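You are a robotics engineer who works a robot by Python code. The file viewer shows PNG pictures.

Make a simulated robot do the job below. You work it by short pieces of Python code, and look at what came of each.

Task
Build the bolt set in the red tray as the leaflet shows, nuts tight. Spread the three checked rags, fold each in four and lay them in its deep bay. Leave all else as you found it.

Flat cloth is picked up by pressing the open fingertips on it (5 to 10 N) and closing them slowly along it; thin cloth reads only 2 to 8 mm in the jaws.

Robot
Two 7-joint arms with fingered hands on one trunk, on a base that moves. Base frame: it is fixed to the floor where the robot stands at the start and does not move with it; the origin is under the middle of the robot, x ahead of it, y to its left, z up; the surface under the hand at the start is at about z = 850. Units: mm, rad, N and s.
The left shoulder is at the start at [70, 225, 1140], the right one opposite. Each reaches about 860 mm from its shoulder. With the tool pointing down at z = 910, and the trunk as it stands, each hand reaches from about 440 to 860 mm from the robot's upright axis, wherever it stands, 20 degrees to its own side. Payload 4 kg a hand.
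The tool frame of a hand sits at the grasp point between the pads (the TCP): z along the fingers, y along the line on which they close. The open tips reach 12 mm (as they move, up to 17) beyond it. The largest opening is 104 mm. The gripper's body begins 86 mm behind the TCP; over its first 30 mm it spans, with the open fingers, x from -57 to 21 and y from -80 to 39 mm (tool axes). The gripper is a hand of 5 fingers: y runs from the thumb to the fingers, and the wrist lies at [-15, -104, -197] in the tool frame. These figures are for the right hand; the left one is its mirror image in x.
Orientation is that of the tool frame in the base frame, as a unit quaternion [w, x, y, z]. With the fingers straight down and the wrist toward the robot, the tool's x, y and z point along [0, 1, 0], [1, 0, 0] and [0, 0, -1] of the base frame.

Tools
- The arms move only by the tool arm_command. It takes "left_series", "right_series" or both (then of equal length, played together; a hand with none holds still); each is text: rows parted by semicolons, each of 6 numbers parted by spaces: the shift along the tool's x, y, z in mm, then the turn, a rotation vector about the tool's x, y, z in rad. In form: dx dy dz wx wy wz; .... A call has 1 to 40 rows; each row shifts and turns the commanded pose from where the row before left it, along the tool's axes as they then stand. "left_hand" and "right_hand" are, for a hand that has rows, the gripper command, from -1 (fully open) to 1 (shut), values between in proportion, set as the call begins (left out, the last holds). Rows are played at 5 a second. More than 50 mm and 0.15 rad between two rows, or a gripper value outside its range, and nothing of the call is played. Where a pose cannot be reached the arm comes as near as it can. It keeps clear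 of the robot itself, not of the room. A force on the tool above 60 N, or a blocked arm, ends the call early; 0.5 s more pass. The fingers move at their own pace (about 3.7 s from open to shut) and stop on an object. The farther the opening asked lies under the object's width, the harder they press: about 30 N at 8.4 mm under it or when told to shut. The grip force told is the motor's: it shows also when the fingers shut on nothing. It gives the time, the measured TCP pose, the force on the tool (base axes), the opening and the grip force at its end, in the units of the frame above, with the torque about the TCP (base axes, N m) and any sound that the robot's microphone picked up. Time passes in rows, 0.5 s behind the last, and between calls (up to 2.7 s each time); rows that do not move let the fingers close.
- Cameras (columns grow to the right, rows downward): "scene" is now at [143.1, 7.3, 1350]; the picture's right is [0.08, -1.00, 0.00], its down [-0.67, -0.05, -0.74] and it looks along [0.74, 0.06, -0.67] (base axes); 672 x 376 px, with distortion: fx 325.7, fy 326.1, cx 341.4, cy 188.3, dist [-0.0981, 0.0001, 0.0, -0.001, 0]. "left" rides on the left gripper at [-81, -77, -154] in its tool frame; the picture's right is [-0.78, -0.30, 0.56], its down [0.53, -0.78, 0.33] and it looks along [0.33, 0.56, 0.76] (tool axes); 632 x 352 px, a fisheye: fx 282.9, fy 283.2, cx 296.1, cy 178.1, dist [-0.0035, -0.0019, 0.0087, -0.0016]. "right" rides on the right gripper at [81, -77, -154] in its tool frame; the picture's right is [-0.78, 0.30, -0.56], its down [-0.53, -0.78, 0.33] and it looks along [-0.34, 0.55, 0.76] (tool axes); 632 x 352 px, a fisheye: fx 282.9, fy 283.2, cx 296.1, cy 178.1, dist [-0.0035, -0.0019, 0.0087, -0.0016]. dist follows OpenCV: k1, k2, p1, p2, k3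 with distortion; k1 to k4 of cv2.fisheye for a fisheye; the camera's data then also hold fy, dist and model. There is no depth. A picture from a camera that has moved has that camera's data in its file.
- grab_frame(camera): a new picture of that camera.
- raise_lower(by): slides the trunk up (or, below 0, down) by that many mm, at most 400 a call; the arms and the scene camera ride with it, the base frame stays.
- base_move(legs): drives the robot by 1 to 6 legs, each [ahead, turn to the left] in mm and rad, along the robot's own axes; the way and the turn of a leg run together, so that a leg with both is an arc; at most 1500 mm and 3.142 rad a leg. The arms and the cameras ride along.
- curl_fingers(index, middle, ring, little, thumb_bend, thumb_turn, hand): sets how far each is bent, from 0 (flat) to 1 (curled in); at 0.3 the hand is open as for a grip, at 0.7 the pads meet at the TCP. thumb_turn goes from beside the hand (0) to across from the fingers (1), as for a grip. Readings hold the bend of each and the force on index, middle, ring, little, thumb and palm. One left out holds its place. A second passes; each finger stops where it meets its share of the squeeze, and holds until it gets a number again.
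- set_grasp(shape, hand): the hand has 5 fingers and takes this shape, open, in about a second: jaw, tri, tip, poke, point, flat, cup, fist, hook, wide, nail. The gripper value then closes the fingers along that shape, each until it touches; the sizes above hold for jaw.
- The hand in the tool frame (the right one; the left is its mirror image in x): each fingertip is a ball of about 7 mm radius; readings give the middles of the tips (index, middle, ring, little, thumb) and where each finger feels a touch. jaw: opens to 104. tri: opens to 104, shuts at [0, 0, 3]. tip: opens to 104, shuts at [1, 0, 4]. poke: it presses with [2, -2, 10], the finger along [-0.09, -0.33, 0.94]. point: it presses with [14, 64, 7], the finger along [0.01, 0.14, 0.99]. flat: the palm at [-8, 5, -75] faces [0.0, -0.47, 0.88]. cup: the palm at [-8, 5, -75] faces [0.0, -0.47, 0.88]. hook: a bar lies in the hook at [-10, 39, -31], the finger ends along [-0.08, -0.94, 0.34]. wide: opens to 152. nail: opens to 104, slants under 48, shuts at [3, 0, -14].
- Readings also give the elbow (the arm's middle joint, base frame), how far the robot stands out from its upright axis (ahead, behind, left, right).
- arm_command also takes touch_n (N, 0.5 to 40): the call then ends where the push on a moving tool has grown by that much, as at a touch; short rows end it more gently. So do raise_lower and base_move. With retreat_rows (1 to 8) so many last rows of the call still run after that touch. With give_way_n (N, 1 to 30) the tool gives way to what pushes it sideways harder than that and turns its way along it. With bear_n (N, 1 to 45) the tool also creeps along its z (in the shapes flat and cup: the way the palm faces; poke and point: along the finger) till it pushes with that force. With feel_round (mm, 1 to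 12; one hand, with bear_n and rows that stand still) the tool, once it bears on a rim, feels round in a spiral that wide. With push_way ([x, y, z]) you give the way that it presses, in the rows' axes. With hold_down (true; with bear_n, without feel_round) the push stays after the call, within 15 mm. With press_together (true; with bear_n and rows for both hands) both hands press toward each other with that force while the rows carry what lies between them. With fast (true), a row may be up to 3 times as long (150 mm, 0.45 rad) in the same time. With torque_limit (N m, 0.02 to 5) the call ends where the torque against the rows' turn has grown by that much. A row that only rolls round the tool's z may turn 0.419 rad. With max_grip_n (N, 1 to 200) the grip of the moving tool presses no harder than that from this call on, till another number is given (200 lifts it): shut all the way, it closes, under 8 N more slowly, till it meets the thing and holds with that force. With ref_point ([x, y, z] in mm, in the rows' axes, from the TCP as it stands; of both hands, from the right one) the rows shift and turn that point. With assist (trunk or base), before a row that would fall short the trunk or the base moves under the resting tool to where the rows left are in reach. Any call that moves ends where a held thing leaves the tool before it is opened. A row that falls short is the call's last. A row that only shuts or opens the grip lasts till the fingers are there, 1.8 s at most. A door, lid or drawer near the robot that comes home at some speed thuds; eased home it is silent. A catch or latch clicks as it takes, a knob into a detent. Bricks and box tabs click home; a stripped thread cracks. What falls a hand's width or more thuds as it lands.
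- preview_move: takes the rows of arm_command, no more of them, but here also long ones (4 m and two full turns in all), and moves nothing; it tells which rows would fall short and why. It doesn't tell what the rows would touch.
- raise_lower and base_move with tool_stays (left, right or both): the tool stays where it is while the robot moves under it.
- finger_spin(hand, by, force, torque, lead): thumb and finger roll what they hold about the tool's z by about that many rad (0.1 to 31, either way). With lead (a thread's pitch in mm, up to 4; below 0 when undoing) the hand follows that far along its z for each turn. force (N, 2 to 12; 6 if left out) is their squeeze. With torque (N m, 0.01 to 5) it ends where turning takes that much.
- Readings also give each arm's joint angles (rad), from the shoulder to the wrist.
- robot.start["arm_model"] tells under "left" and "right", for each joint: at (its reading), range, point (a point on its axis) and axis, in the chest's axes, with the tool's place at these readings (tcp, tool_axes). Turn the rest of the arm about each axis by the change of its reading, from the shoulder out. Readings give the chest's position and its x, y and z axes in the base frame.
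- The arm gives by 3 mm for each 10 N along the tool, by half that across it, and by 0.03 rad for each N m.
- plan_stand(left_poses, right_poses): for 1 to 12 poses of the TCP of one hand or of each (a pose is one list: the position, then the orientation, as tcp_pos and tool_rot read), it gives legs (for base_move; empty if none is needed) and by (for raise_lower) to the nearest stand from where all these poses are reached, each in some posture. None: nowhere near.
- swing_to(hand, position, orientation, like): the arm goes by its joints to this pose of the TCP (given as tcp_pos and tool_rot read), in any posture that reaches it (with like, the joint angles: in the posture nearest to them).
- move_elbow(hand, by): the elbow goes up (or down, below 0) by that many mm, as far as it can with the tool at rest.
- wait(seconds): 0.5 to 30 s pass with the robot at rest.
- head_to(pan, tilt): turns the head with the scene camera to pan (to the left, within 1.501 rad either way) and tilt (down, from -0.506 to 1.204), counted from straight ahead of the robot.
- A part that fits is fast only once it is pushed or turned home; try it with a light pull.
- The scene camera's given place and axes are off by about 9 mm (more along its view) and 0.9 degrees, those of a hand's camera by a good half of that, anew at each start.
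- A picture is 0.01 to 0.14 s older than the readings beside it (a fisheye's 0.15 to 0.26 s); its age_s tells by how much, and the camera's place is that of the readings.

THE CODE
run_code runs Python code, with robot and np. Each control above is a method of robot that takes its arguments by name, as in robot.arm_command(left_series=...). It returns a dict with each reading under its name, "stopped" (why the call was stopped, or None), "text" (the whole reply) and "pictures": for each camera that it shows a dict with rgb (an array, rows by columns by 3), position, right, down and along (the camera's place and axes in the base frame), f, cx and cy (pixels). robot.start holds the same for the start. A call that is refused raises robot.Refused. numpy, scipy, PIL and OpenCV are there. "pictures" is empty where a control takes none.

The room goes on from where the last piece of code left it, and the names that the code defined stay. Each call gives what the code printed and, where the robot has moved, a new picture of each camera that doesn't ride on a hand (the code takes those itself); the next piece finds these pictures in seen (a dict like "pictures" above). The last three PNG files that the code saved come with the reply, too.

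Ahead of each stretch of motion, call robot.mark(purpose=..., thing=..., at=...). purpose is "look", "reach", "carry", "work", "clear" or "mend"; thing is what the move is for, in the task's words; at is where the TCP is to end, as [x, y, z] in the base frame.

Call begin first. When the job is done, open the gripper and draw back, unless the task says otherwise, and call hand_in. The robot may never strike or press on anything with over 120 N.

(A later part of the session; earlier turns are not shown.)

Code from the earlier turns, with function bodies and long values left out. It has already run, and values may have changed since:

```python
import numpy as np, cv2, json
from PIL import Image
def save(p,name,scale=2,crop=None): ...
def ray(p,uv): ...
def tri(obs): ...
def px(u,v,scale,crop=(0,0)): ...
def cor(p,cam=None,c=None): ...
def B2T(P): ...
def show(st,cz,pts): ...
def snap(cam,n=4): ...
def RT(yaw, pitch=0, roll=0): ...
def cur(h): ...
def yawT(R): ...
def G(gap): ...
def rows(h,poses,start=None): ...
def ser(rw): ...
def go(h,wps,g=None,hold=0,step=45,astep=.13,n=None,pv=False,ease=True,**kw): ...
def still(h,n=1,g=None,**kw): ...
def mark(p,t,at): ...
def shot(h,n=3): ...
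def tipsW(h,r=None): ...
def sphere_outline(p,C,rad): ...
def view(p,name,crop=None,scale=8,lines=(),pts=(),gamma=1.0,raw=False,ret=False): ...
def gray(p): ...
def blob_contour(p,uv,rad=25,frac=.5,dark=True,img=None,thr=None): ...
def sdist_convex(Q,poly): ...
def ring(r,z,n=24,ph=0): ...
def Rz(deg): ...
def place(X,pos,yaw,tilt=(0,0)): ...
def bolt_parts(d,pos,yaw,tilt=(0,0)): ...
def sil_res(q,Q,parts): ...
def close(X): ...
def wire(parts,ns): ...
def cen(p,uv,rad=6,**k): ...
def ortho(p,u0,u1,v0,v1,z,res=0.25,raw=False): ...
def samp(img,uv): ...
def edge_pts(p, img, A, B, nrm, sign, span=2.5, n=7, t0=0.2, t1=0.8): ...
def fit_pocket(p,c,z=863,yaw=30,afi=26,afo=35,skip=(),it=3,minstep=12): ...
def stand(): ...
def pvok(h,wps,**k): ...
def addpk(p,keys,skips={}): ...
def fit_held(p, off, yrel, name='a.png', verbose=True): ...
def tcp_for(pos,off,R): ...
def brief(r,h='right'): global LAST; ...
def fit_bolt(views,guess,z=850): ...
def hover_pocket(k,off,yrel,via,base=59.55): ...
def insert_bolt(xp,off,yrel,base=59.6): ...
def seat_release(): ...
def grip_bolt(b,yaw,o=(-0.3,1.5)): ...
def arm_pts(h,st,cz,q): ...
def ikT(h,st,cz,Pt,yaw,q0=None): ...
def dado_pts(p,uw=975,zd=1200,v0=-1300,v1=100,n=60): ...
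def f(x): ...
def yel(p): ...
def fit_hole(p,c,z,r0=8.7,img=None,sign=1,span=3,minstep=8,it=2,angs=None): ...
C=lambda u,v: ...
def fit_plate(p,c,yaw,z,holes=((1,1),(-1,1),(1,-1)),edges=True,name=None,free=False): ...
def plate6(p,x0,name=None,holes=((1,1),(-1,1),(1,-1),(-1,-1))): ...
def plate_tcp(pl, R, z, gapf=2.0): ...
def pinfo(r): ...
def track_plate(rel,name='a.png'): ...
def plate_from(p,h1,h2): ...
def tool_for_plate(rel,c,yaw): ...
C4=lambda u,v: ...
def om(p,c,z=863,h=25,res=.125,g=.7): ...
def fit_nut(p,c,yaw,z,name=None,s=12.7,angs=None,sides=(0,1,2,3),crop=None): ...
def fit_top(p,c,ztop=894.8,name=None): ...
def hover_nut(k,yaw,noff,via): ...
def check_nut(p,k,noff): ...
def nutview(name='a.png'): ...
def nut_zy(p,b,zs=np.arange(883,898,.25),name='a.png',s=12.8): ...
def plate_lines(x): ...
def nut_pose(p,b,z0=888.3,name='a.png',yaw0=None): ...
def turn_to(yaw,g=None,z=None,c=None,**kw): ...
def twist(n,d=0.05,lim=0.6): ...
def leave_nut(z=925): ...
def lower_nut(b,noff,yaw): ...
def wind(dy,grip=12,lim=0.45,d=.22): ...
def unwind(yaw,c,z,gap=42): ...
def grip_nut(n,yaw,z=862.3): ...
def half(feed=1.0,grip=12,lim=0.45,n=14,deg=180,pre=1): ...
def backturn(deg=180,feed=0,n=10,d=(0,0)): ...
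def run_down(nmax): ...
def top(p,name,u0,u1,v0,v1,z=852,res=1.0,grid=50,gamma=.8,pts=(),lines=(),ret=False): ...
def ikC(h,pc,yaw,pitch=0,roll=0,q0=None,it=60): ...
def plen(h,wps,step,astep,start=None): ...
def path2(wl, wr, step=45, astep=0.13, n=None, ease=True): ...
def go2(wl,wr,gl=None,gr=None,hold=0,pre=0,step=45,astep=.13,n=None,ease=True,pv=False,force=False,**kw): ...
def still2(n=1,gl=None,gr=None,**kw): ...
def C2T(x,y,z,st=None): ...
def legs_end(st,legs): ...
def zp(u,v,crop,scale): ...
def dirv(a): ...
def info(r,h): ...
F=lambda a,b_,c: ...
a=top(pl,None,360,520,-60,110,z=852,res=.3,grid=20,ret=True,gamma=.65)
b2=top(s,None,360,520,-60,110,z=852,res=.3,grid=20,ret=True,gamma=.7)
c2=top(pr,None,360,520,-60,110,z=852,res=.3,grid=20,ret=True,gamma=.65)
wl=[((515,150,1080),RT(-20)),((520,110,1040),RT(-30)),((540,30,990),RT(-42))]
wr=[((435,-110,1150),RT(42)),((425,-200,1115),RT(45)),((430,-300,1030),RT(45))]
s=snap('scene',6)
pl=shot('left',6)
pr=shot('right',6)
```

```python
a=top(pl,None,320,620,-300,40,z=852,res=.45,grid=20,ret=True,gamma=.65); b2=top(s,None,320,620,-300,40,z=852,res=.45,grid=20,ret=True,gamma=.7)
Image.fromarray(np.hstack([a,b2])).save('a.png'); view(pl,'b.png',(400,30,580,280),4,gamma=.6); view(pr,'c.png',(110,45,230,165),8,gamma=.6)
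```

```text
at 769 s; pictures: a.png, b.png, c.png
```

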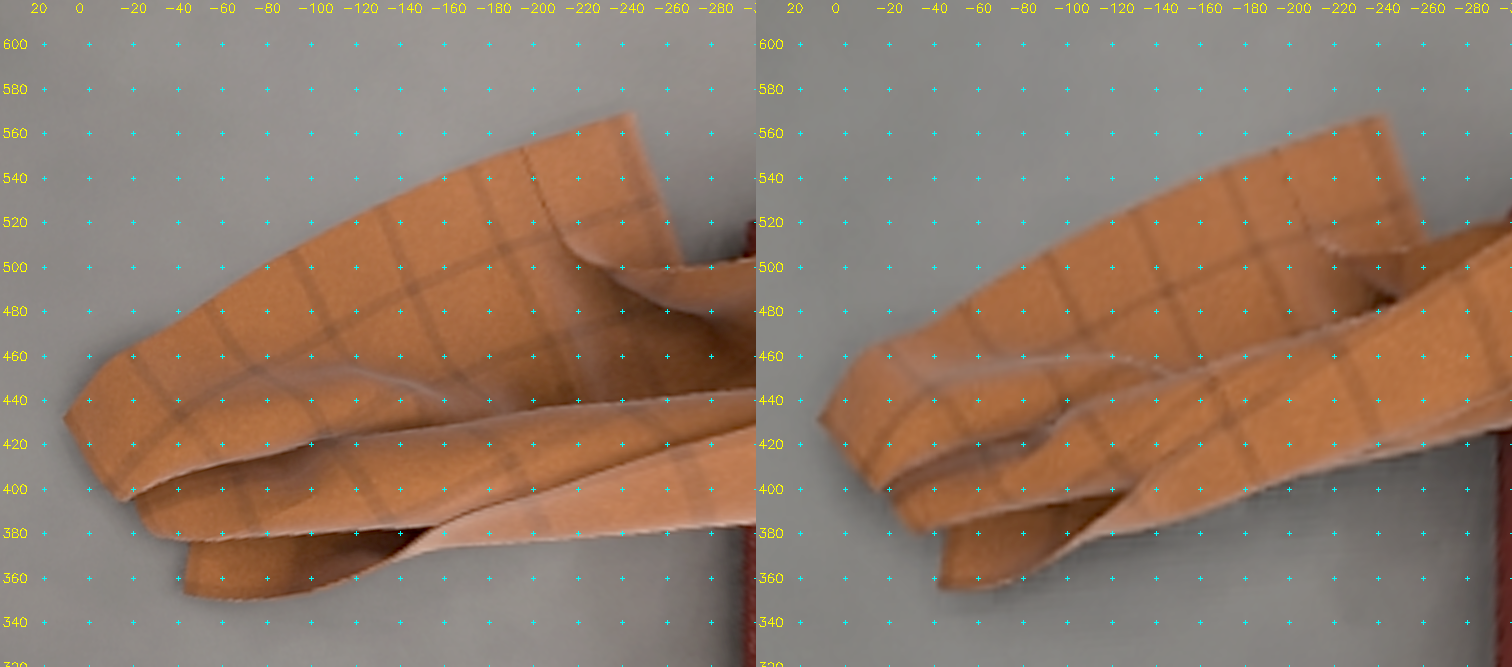

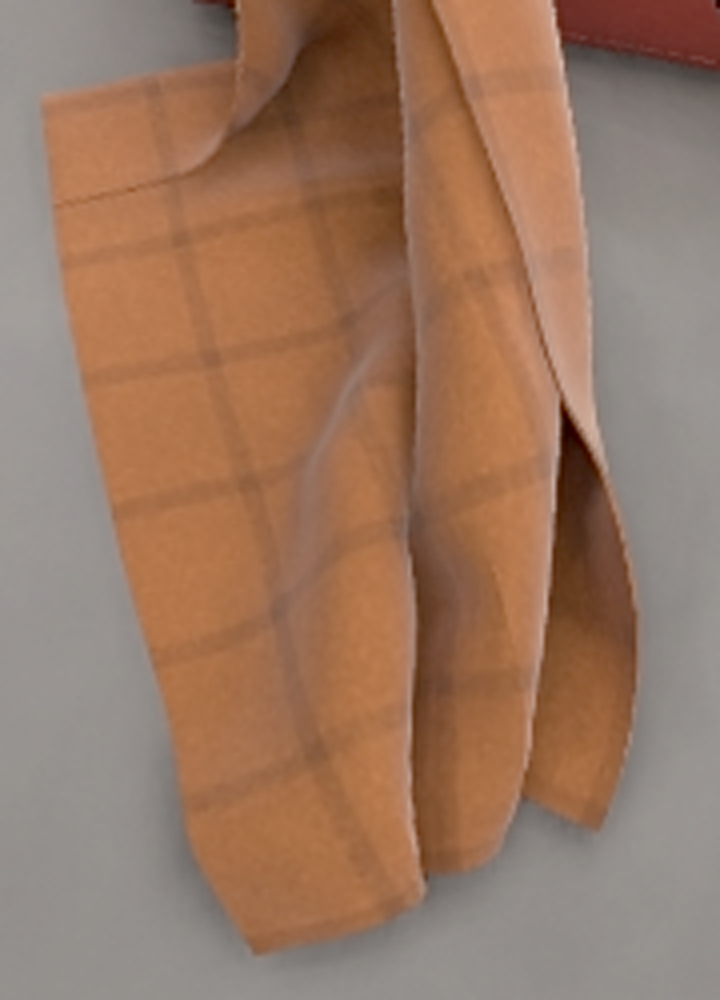

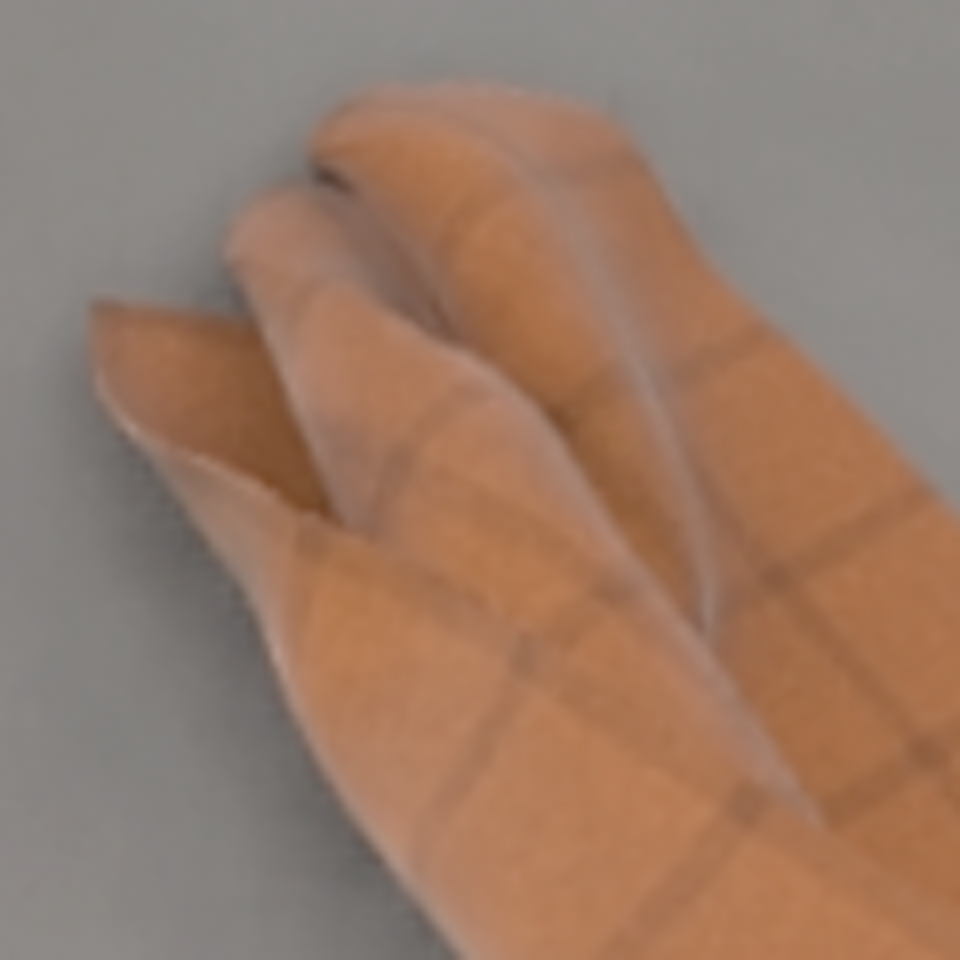

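```python
def curve3(qa,A,qb,B,n=200):
    B=np.array(B,float); t=np.linspace(0,len(B)-1,n); Bd=np.c_[np.interp(t,np.arange(len(B)),B[:,0]),np.interp(t,np.arange(len(B)),B[:,1])]
    db=ray(qb,Bd); out=[]
    for a in A:
        da=ray(qa,np.array(a,float))[0]; nn=np.cross(da,qb['position']-qa['position']); nn/=np.linalg.norm(nn)
        i=np.argmin(np.abs(db@nn)); X,e=tri([(qa,np.array(a,float)),(qb,Bd[i])]); out.append(B2T(X)); print(np.round(B2T(X),1),e[0])
    return np.array(out)
cs,cl,cr_=cor(s),cor(pl),cor(pr)
LA=[px(*q,4,(400,30)) for q in [(600,830),(618,770),(632,700),(637,630),(626,550),(600,455),(565,405)]]
RB=[px(*q,8,(110,45)) for q in [(92,305),(94,350),(105,395),(135,432),(170,452),(215,462),(305,515),(370,540),(520,650)]]
H=curve3(cl,LA,cr_,RB)
print('ridge')
LA=[px(*q,4,(400,30)) for q in [(505,850),(525,790),(540,690),(548,590),(555,480)]]
RB=[px(*q,8,(110,45)) for q in [(225,250),(255,320),(290,420),(335,520)]]
H2=curve3(cl,LA,cr_,RB)
```

```text
[353.9 -43.  852.9] [-0.8 -0.6]
[353.5 -56.  861.1] [0. 0.]
[354.4 -72.3 865.2] [-0. -0.]
[358.2 -86.3 873.9] [-0. -0.]
[ 366.6 -100.   885.7] [0. 0.]
[ 377.9 -117.3  895.2] [-0.1 -0.1]
[ 388.4 -126.5  897.9] [0. 0.]
ridge
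[378.5 -31.9 852.2] [-1.3 -1.1]
[377.7 -43.9 865. ] [-0. -0.]
[380.5 -66.5 871.1] [0. 0.]
[383.7 -89.9 874.4] [0. 0.]
[ 386.  -112.7  885.3] [1.2 0.8]
at 769 s; pictures: none, as the robot has not moved
```

```python
R=RT(2); g=np.array([351.5,-80,0])
w=[((440,-30,965),RT(-22)),(g+[-2,0,915],R),(g+[-2,0,885],R),(g+[1,0,866],R)]
assert pvok('left',w+[(g+[0,0,856],R)],step=25)
mark('reach','orange checked rag',(g[0],g[1],864))
go('left',w,g=G(20),step=25,hold=1)
p=shot('left',4); view(p,'a.png',(270,150,400,275),8,gamma=.65); p=shot('right',4); view(p,'b.png',(90,45,230,185),7,gamma=.6)
```

```text
t 771.7 | l T[352.7 -79.3 865. ] y1.8 F[-0.1  0.4  0.9] gap 20.2 gf 0.1 left joints allow a turn about the tool's z of: [1.92, -1.047]
at 772 s; pictures: scene, a.png, b.png
```

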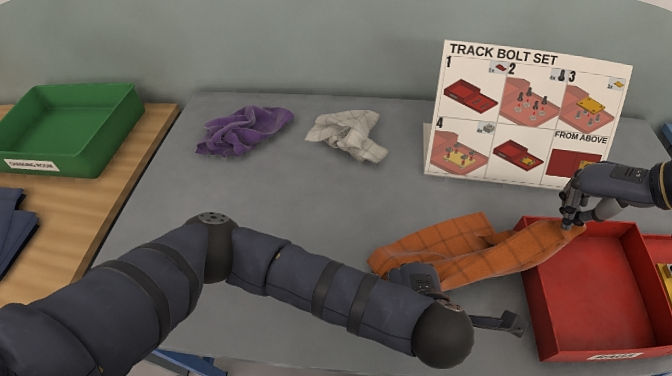

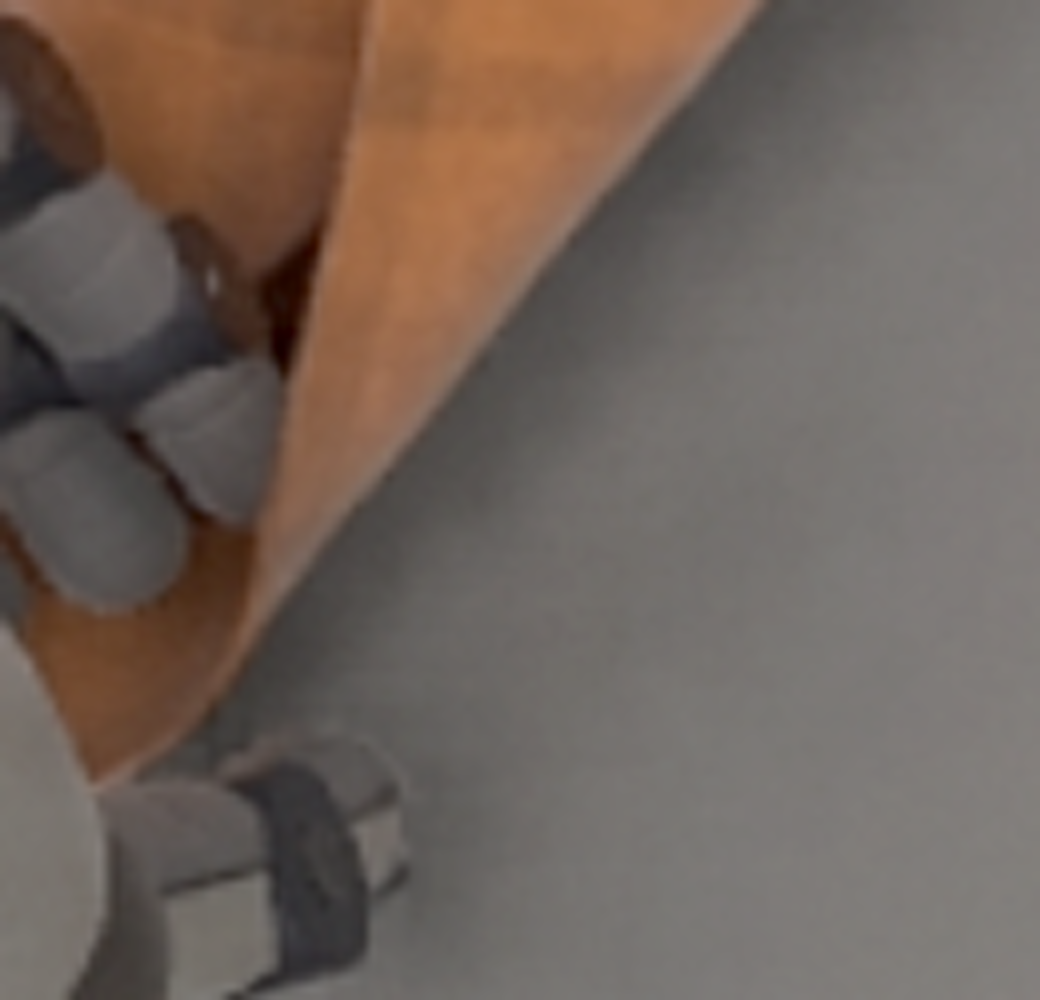

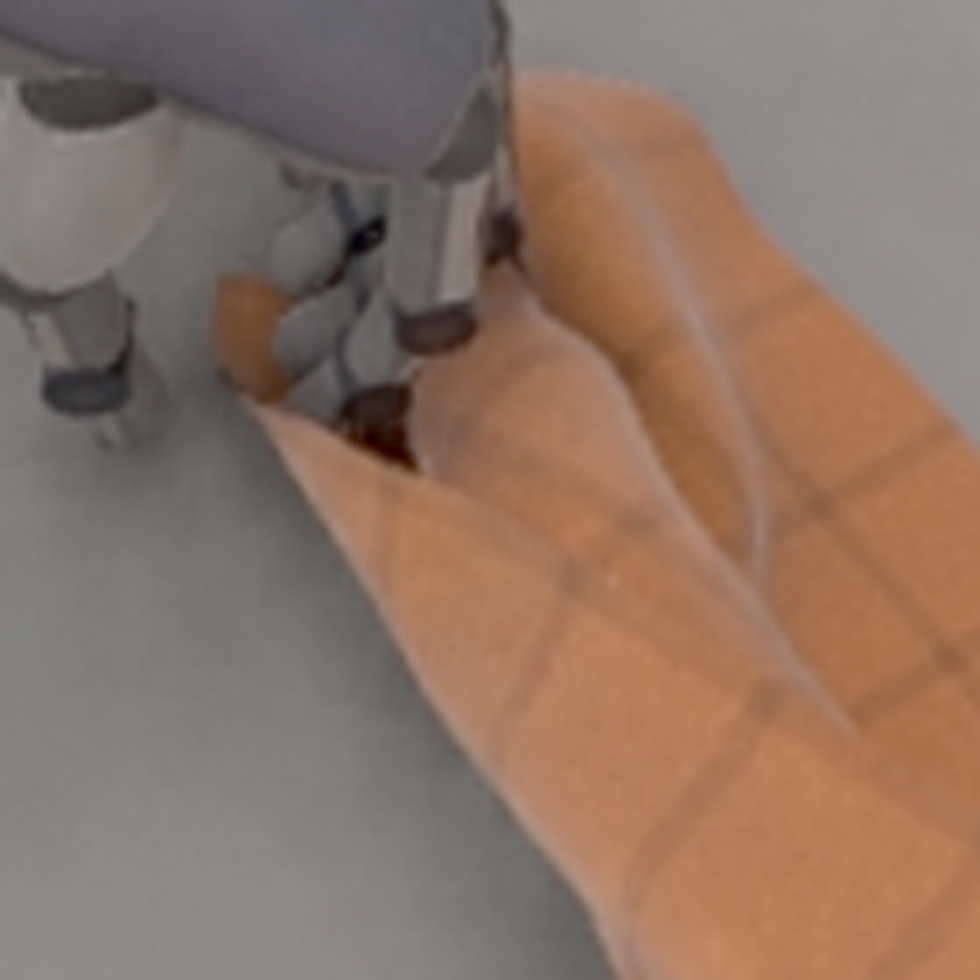

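```python
r=still('left',5,g=1,bear_n=5,max_grip_n=25); info(r,'left')
p=shot('left',4); view(p,'a.png',(270,150,400,275),8,gamma=.65)
mark('work','orange checked rag',(400,-20,950))
wl=[((353,-76,895),RT(0)),((385,-20,950),RT(-8))]
wr=[((431,-298,1030),RT(45)),((440,-270,1045),RT(43))]
go2(wl,wr,step=20,hold=1)
p=shot('left',4); save(p,'b.png',2)
```

```text
t 774.4 | l T[353.3 -79.3 862.4] y1.8 F[-0.9  1.1  5.2] gap 0.0 gf 24.7 left joints allow a turn about the tool's z of: [1.92, -1.047]
   left [[-5.9, 4.0, 4.5], [12.2, -1.4, 3.6], [0.8, 0.1, 2.6]] [0.0, 0.0, 0.0, 0.0, 0.0, 0.0] [-0.35, 0.57, 2.54]
t 776.4 | l T[384.9 -20.6 948.7] y-8.1 F[-0.4 -0.4  0.2] gap 0.0 gf 2.8 | r T[ 440.4 -270.6 1045.5] y43.5 F[ 1.1  1.5 -0.9] gap 0.0 gf 24.8 left joints allow a turn about the tool's z of: [4.538, -1.222] right joints allow a turn about the tool's z of: [2.618, -3.142]
at 776 s; pictures: scene, a.png, b.png
```

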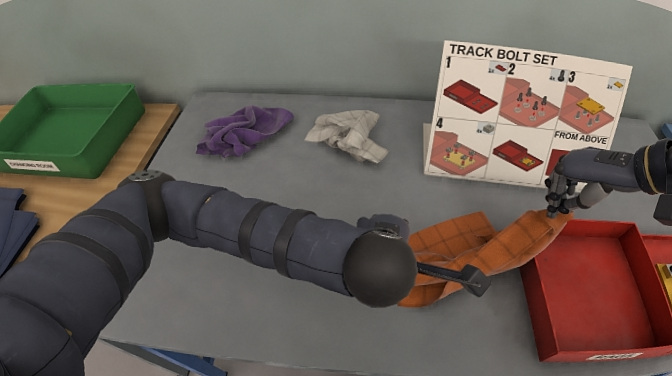

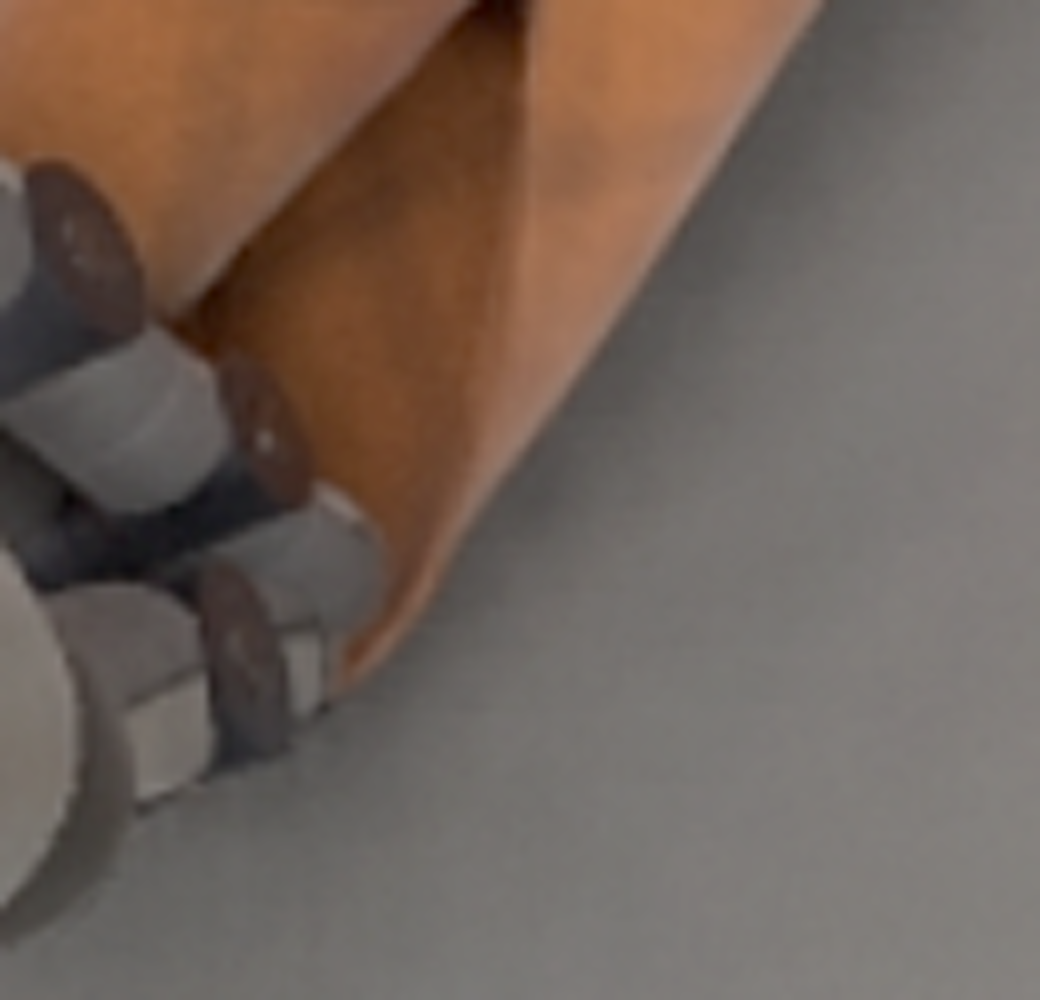

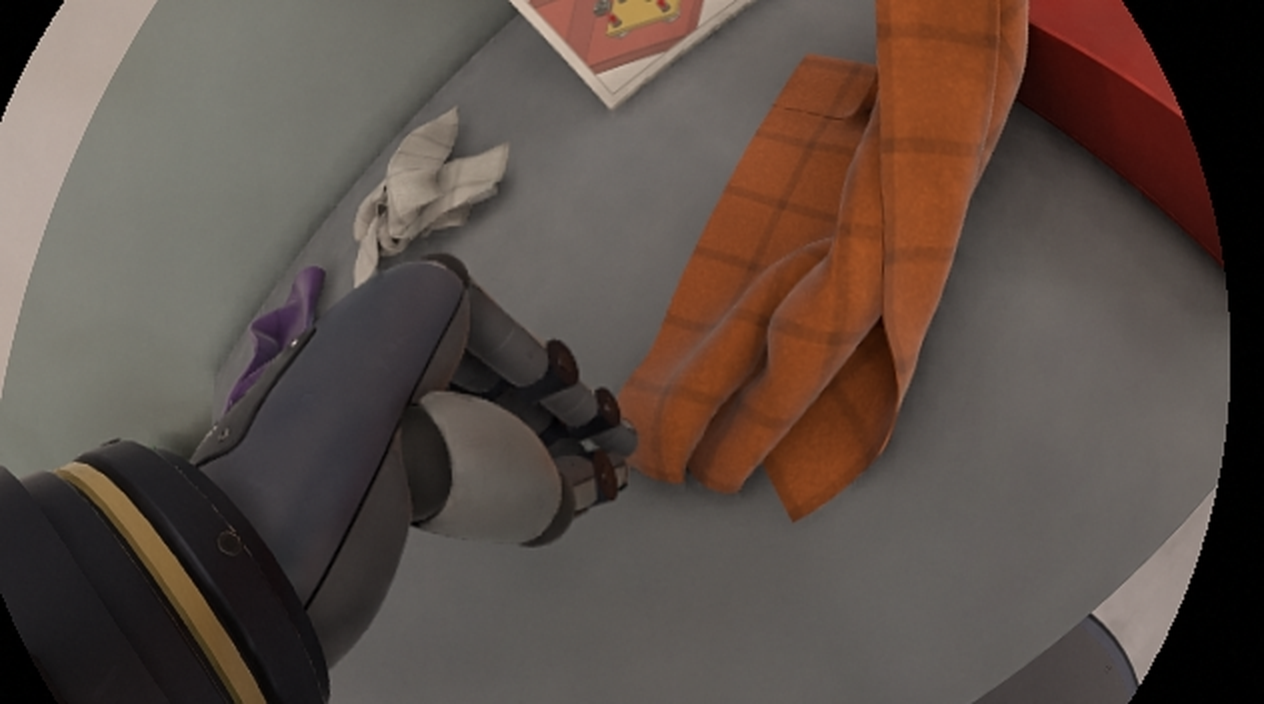

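```python
pl=shot('left',6); pr=shot('right',6)
a=top(pl,None,300,440,-150,0,z=852,res=.22,grid=20,ret=True,gamma=.65); b2=top(pr,None,300,440,-150,0,z=852,res=.22,grid=20,ret=True,gamma=.65)
Image.fromarray(np.hstack([a,b2])).save('a.png')
```

```text
at 777 s; pictures: a.png
```

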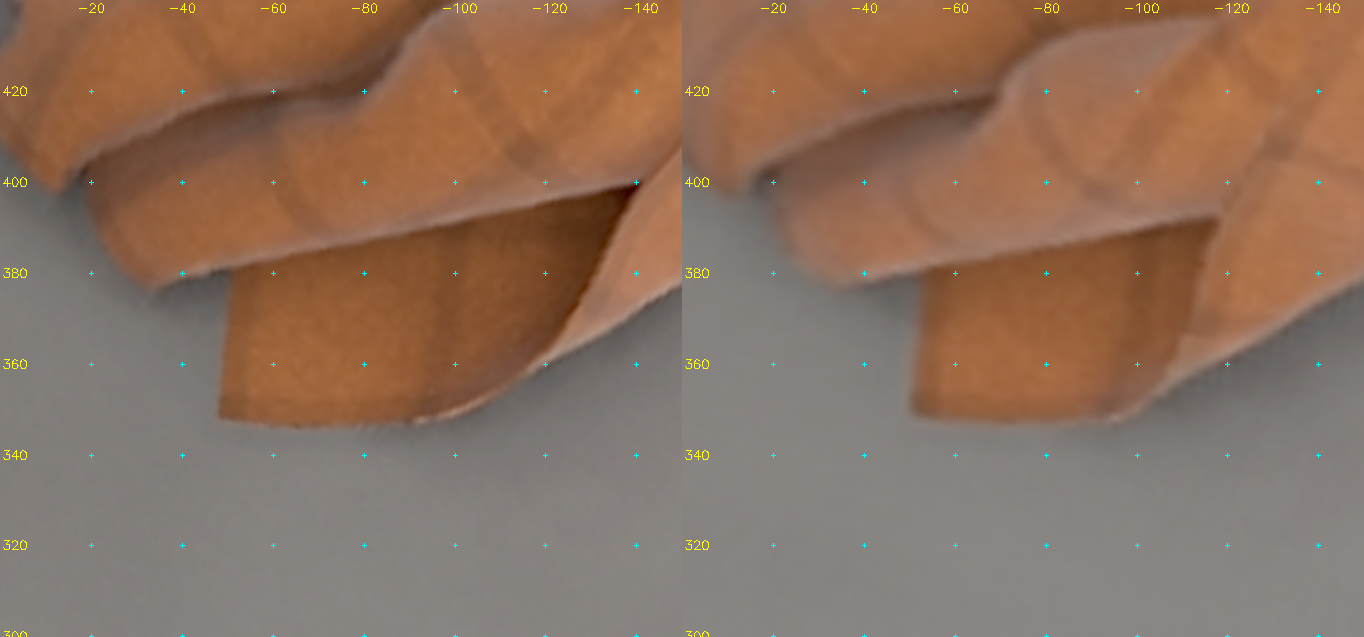

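```python
R=RT(-70); g=np.array([362.5,-76,0])
w=[(g+[-3,0,905],R),(g+[-3,0,872],R),(g+[0,0,868],R)]
assert pvok('left',w+[(g+[0,0,856],R)],step=25)
mark('mend','orange checked rag',(g[0],g[1],863))
go('left',w,g=G(28),step=25)
r=go('left',[(g+[0,0,856],R)],step=3,ease=False,touch_n=6); info(r,'left')
p=shot('left',4); view(p,'a.png',(270,150,400,275),8,gamma=.65)
r=still('left',6,g=1,bear_n=7,max_grip_n=25); info(r,'left')
p=shot('left',4); view(p,'b.png',(270,150,400,275),8,gamma=.65)
```

```text
t 779.2 | l T[361.7 -75.5 867.3] y-70.0 F[-0.8 -0.5  1.8] gap 28.2 gf 0.0 left joints allow a turn about the tool's z of: [0.524, -2.443]
t 780.7 | l T[361.9 -76.1 863.1] y-70.1 F[-0.2 -0.5  2.2] gap 28.9 gf 0.1 left joints allow a turn about the tool's z of: [0.524, -2.443] stopped in row 4 (left hand): the force on the tool changed by as much as was asked; the commanded pose now lies on the row's line, as far along as the tool got
   left [[-5.1, 20.7, 4.6], [10.7, 20.6, 4.1], [-0.5, -22.3, 3.2]] [0.1, 0.0, 0.0, 0.0, 0.0, 0.0] None
t 783.7 | l T[362.9 -75.4 862.6] y-70.1 F[1.2 0.5 5.8] gap 0.0 gf 25.1 left joints allow a turn about the tool's z of: [0.524, -1.571]
   left [[-7.1, 1.4, 3.8], [9.6, -0.5, 4.0], [0.5, -2.5, 3.3]] [0.0, 0.0, 0.0, 0.0, 0.1, 0.0] [0.62, 0.58, 6.82]
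at 784 s; pictures: scene, a.png, b.png
```

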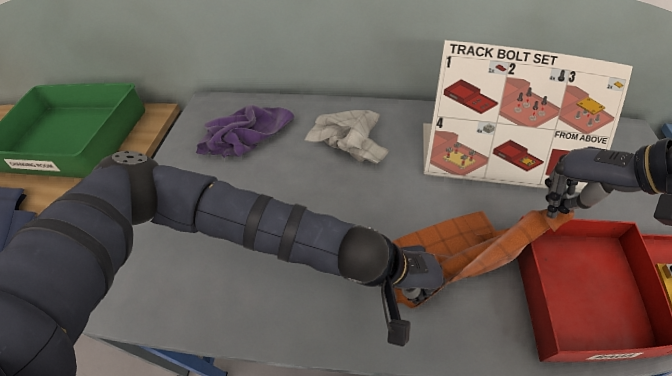

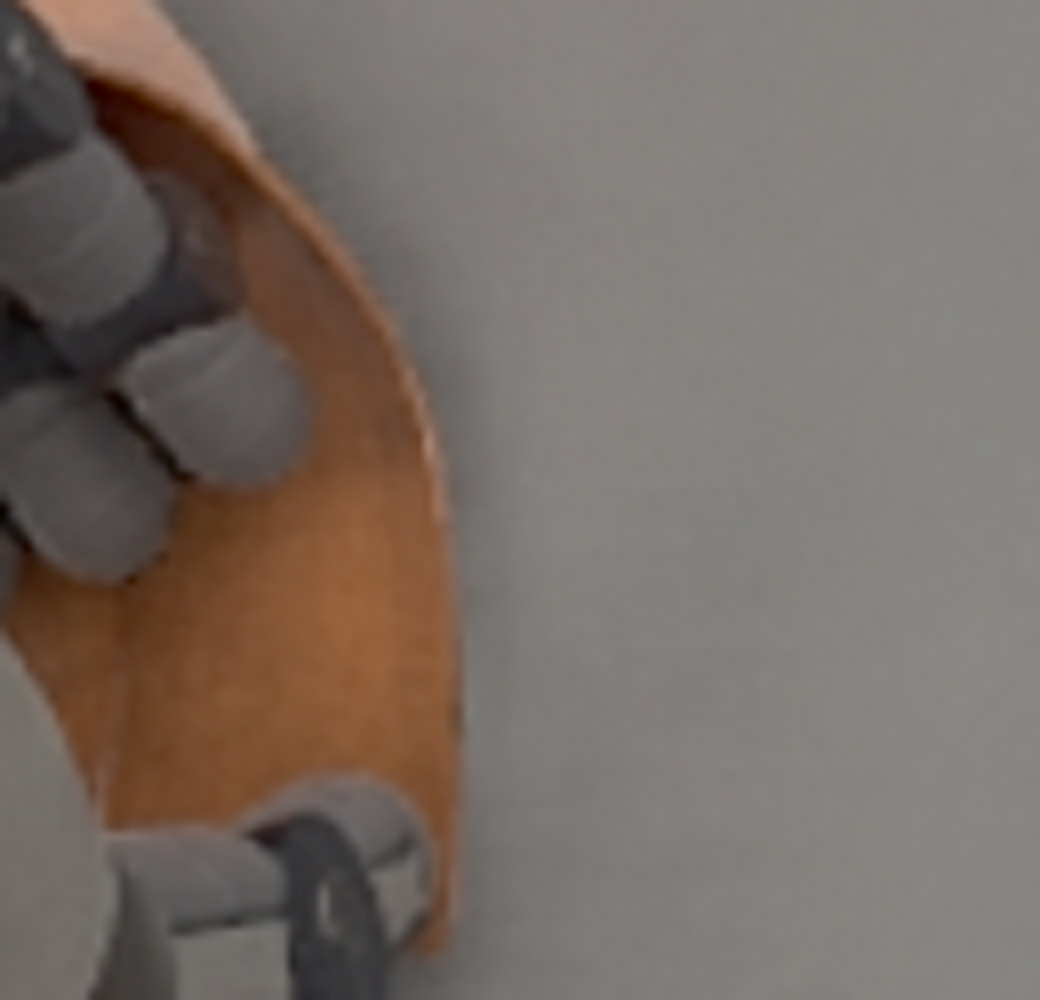

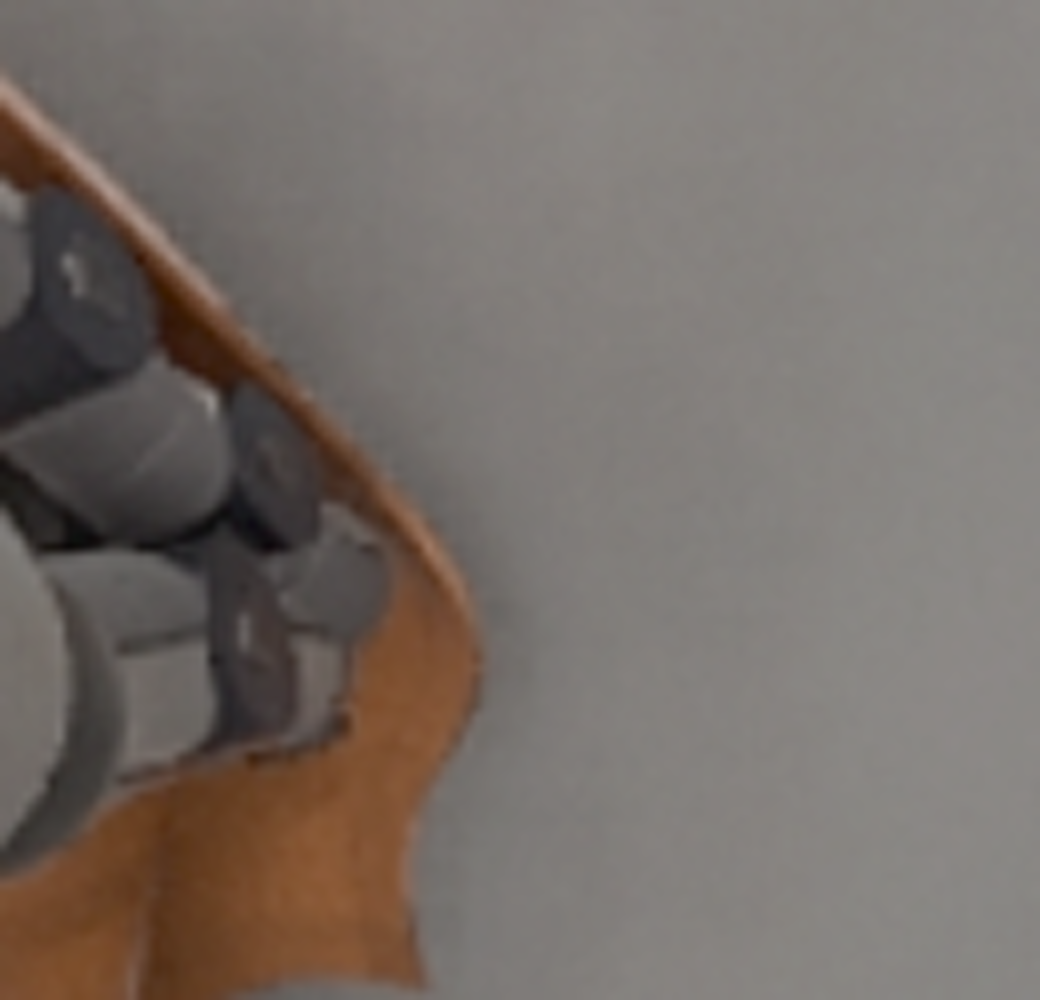

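```python
r=go('left',[((362,-74,885),None),((360,-62,900),None)],step=12,hold=1)
p=shot('left',4); view(p,'a.png',(240,130,420,310),6,gamma=.65); p=shot('right',4); view(p,'b.png',(70,45,230,205),6,gamma=.6)
```

```text
t 785.4 | l T[359.9 -61.6 897.3] y-70.1 F[ 0.6 -0.6 -0.1] gap 0.0 gf 14.3 left joints allow a turn about the tool's z of: [0.524, -1.396]
at 785 s; pictures: scene, a.png, b.png
```

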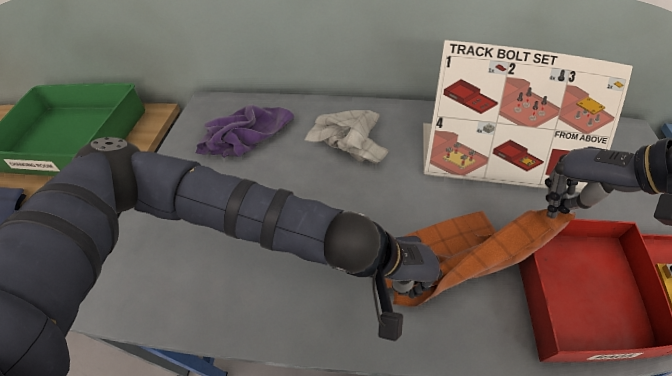

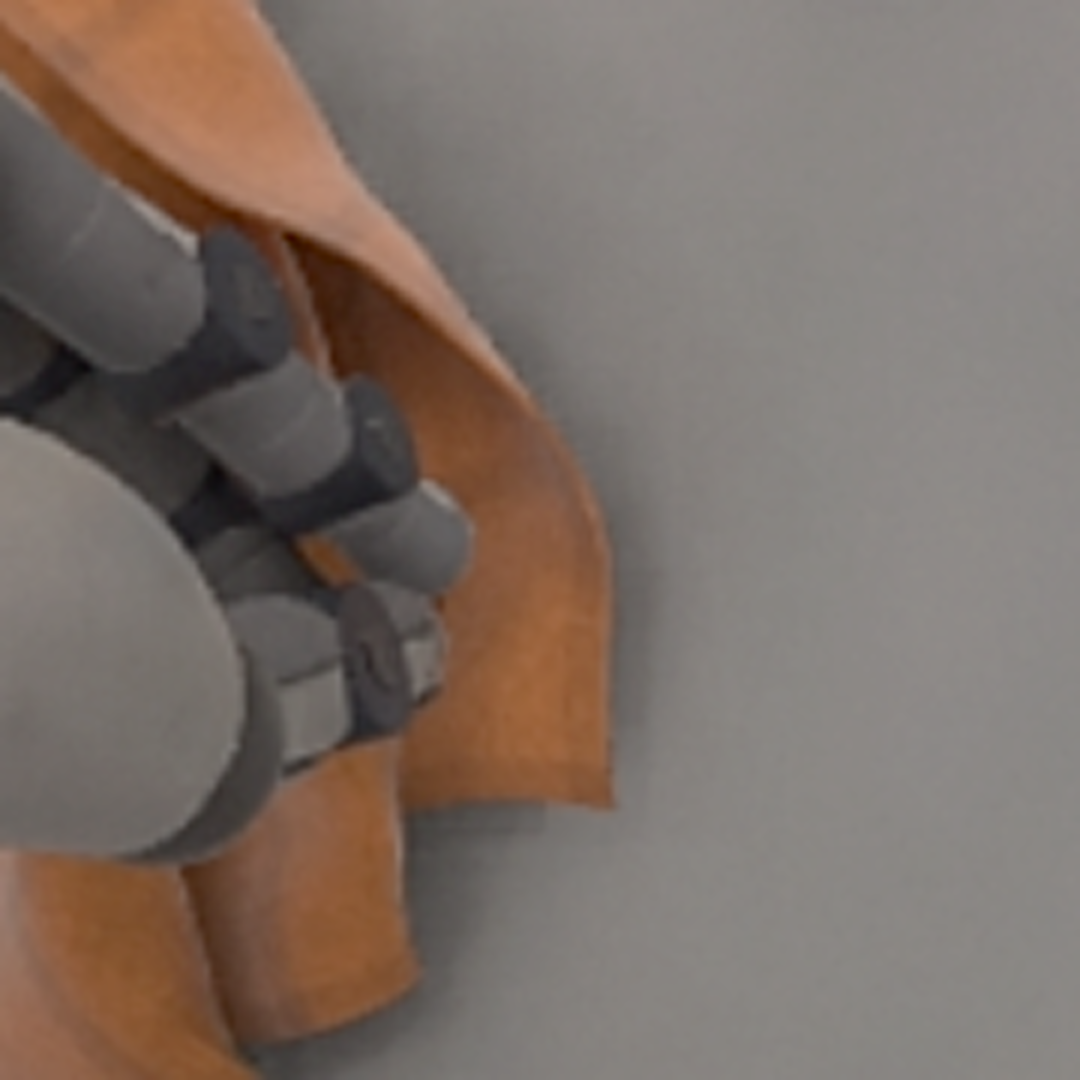

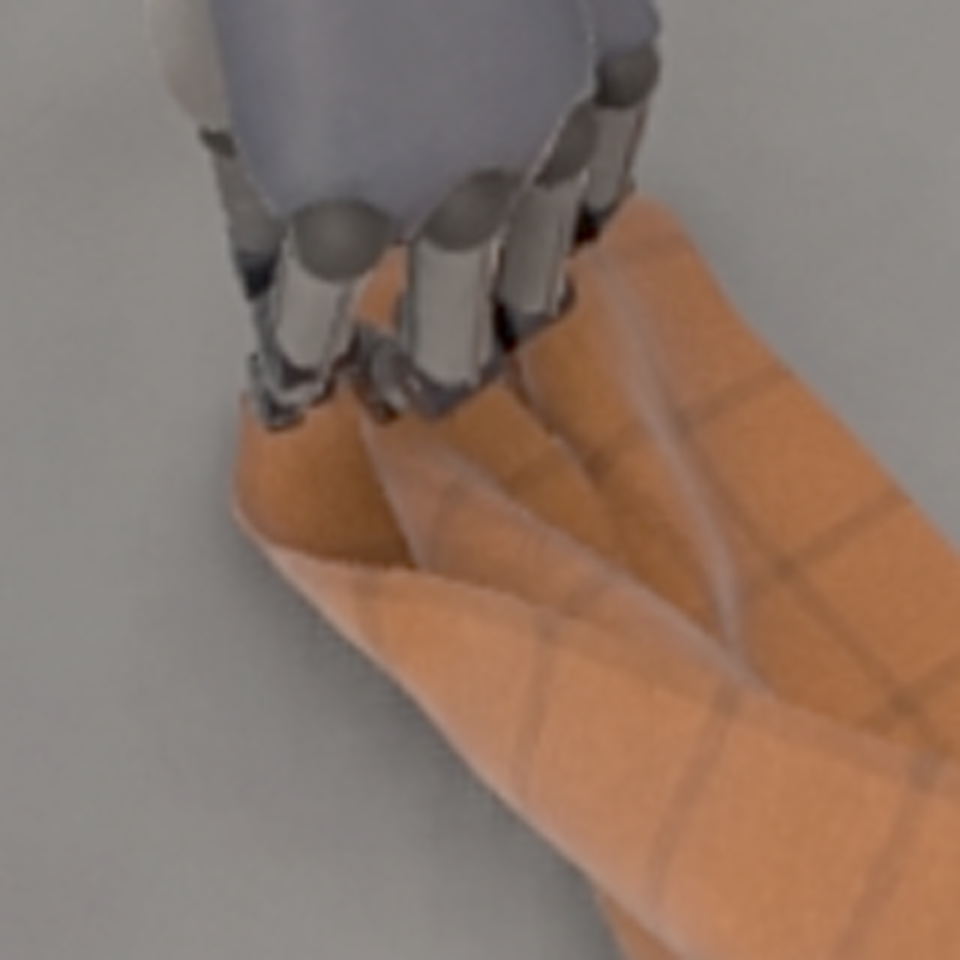

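```python
go2([((358,-68,900),RT(-70,1.5))],[((405,-280,965),RT(45))],gl=G(42),step=20,hold=3)
pl=shot('left',6); pr=shot('right',6)
a=top(pl,None,290,450,-170,10,z=852,res=.24,grid=20,ret=True,gamma=.65); b2=top(pr,None,290,450,-170,10,z=852,res=.24,grid=20,ret=True,gamma=.65)
Image.fromarray(np.hstack([a,b2])).save('a.png'); save(pl,'b.png',2)
```

```text
t 787.3 | l T[357.6 -67.8 900.2] y-70.1 F[ 0.7  0.1 -0.6] gap 43.4 gf 0.0 | r T[ 405.2 -280.   964.6] y45.0 F[0.6 2.  2. ] gap 0.0 gf 24.7 left joints allow a turn about the tool's z of: [0.524, -1.396] right joints allow a turn about the tool's z of: [2.443, -3.316]
at 787 s; pictures: scene, a.png, b.png
```

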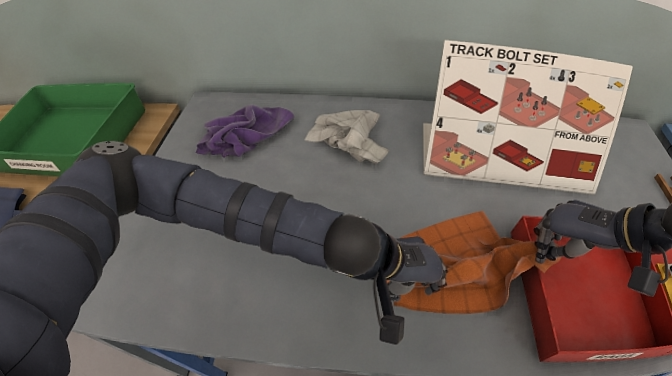

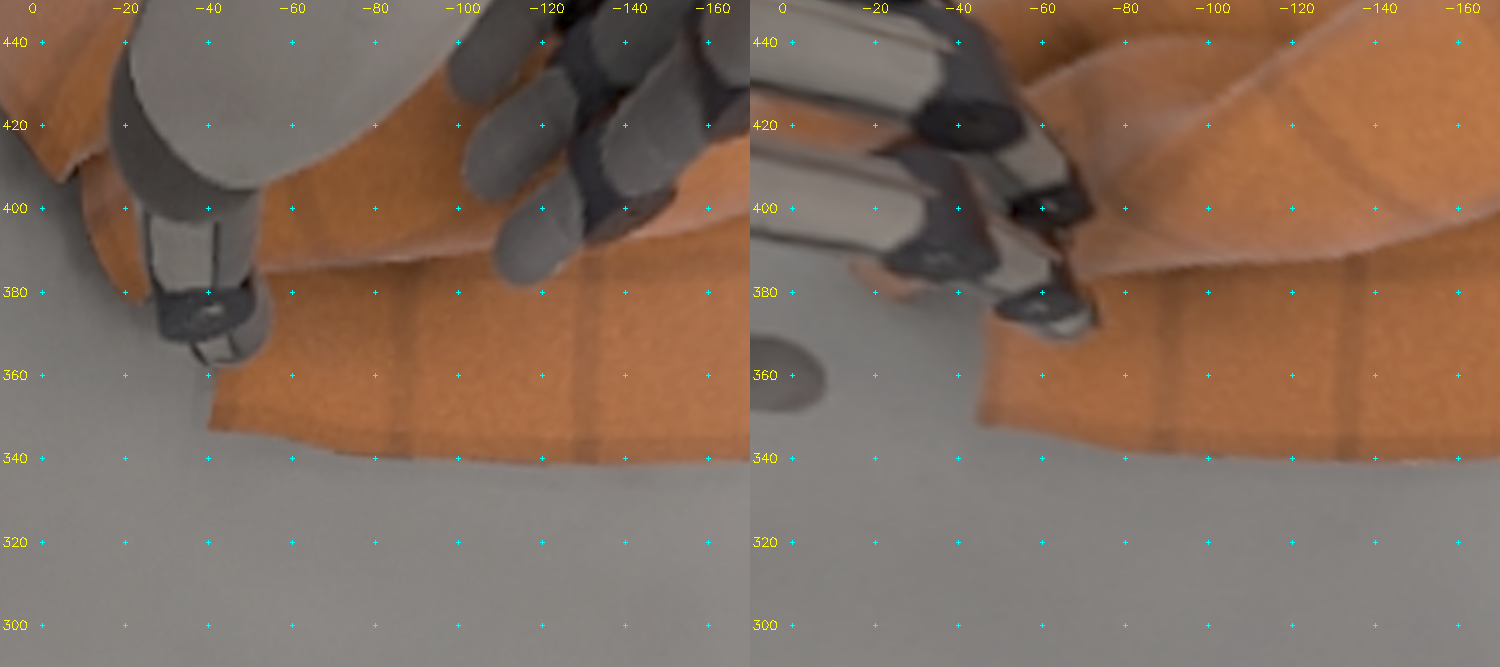

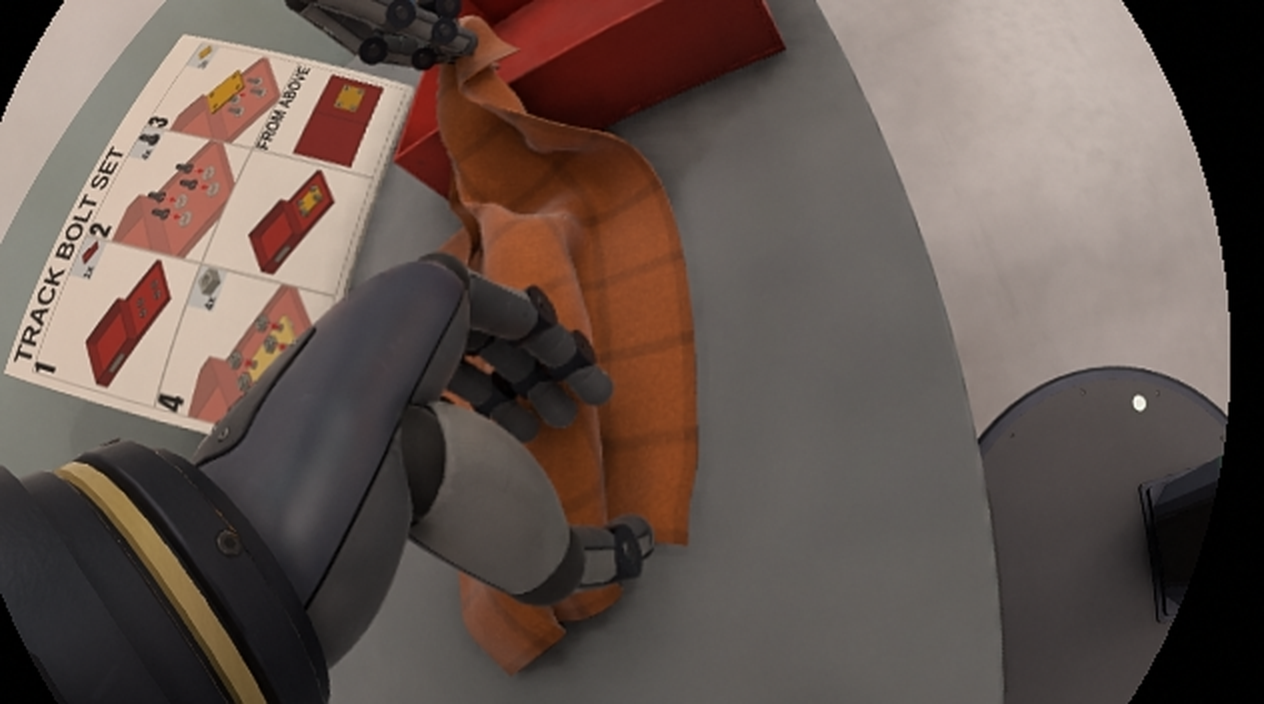

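```python
R=RT(-80,1.5); g=np.array([356.5,-82,0])
w=[(g+[0,0,880],R),(g+[0,0,865.5],R)]
assert pvok('left',w+[(g+[0,0,856],R)],step=20)
go('left',w,step=20)
r=still('left',4,bear_n=8); info(r,'left')
r=still('left',8,g=1,bear_n=8,max_grip_n=7); info(r,'left')
p=shot('left',4); view(p,'a.png',(240,130,420,310),6,gamma=.65); p=shot('right',4); save(p,'b.png',2)
```

```text
t 788.6 | l T[356.2 -82.8 865.1] y-79.7 F[-0.4  0.2  2.2] gap 43.4 gf 0.0 left joints allow a turn about the tool's z of: [0.349, -1.745]
t 789.6 | l T[356.6 -82.8 862.8] y-79.7 F[-0.1 -0.2  7.7] gap 43.4 gf 0.0 left joints allow a turn about the tool's z of: [0.349, -1.745]
   left [[-5.8, 27.9, 4.0], [11.0, 28.3, 3.6], [-1.1, -30.4, 2.6]] [0.0, 0.0, 0.0, 0.0, 0.3, 0.0] [-0.26, -0.19, 4.08]
t 793.5 | l T[356.5 -83.6 863.3] y-79.8 F[-0.1  0.5  8.4] gap 0.0 gf 6.8 left joints allow a turn about the tool's z of: [0.349, -1.745]
   left [[-5.7, 2.8, 3.6], [11.4, 1.0, 4.2], [-0.1, -10.6, 3.7]] [0.0, 0.0, 0.0, 0.1, 1.7, 0.0] [0.14, -0.11, 7.93]
at 794 s; pictures: scene, a.png, b.png
```

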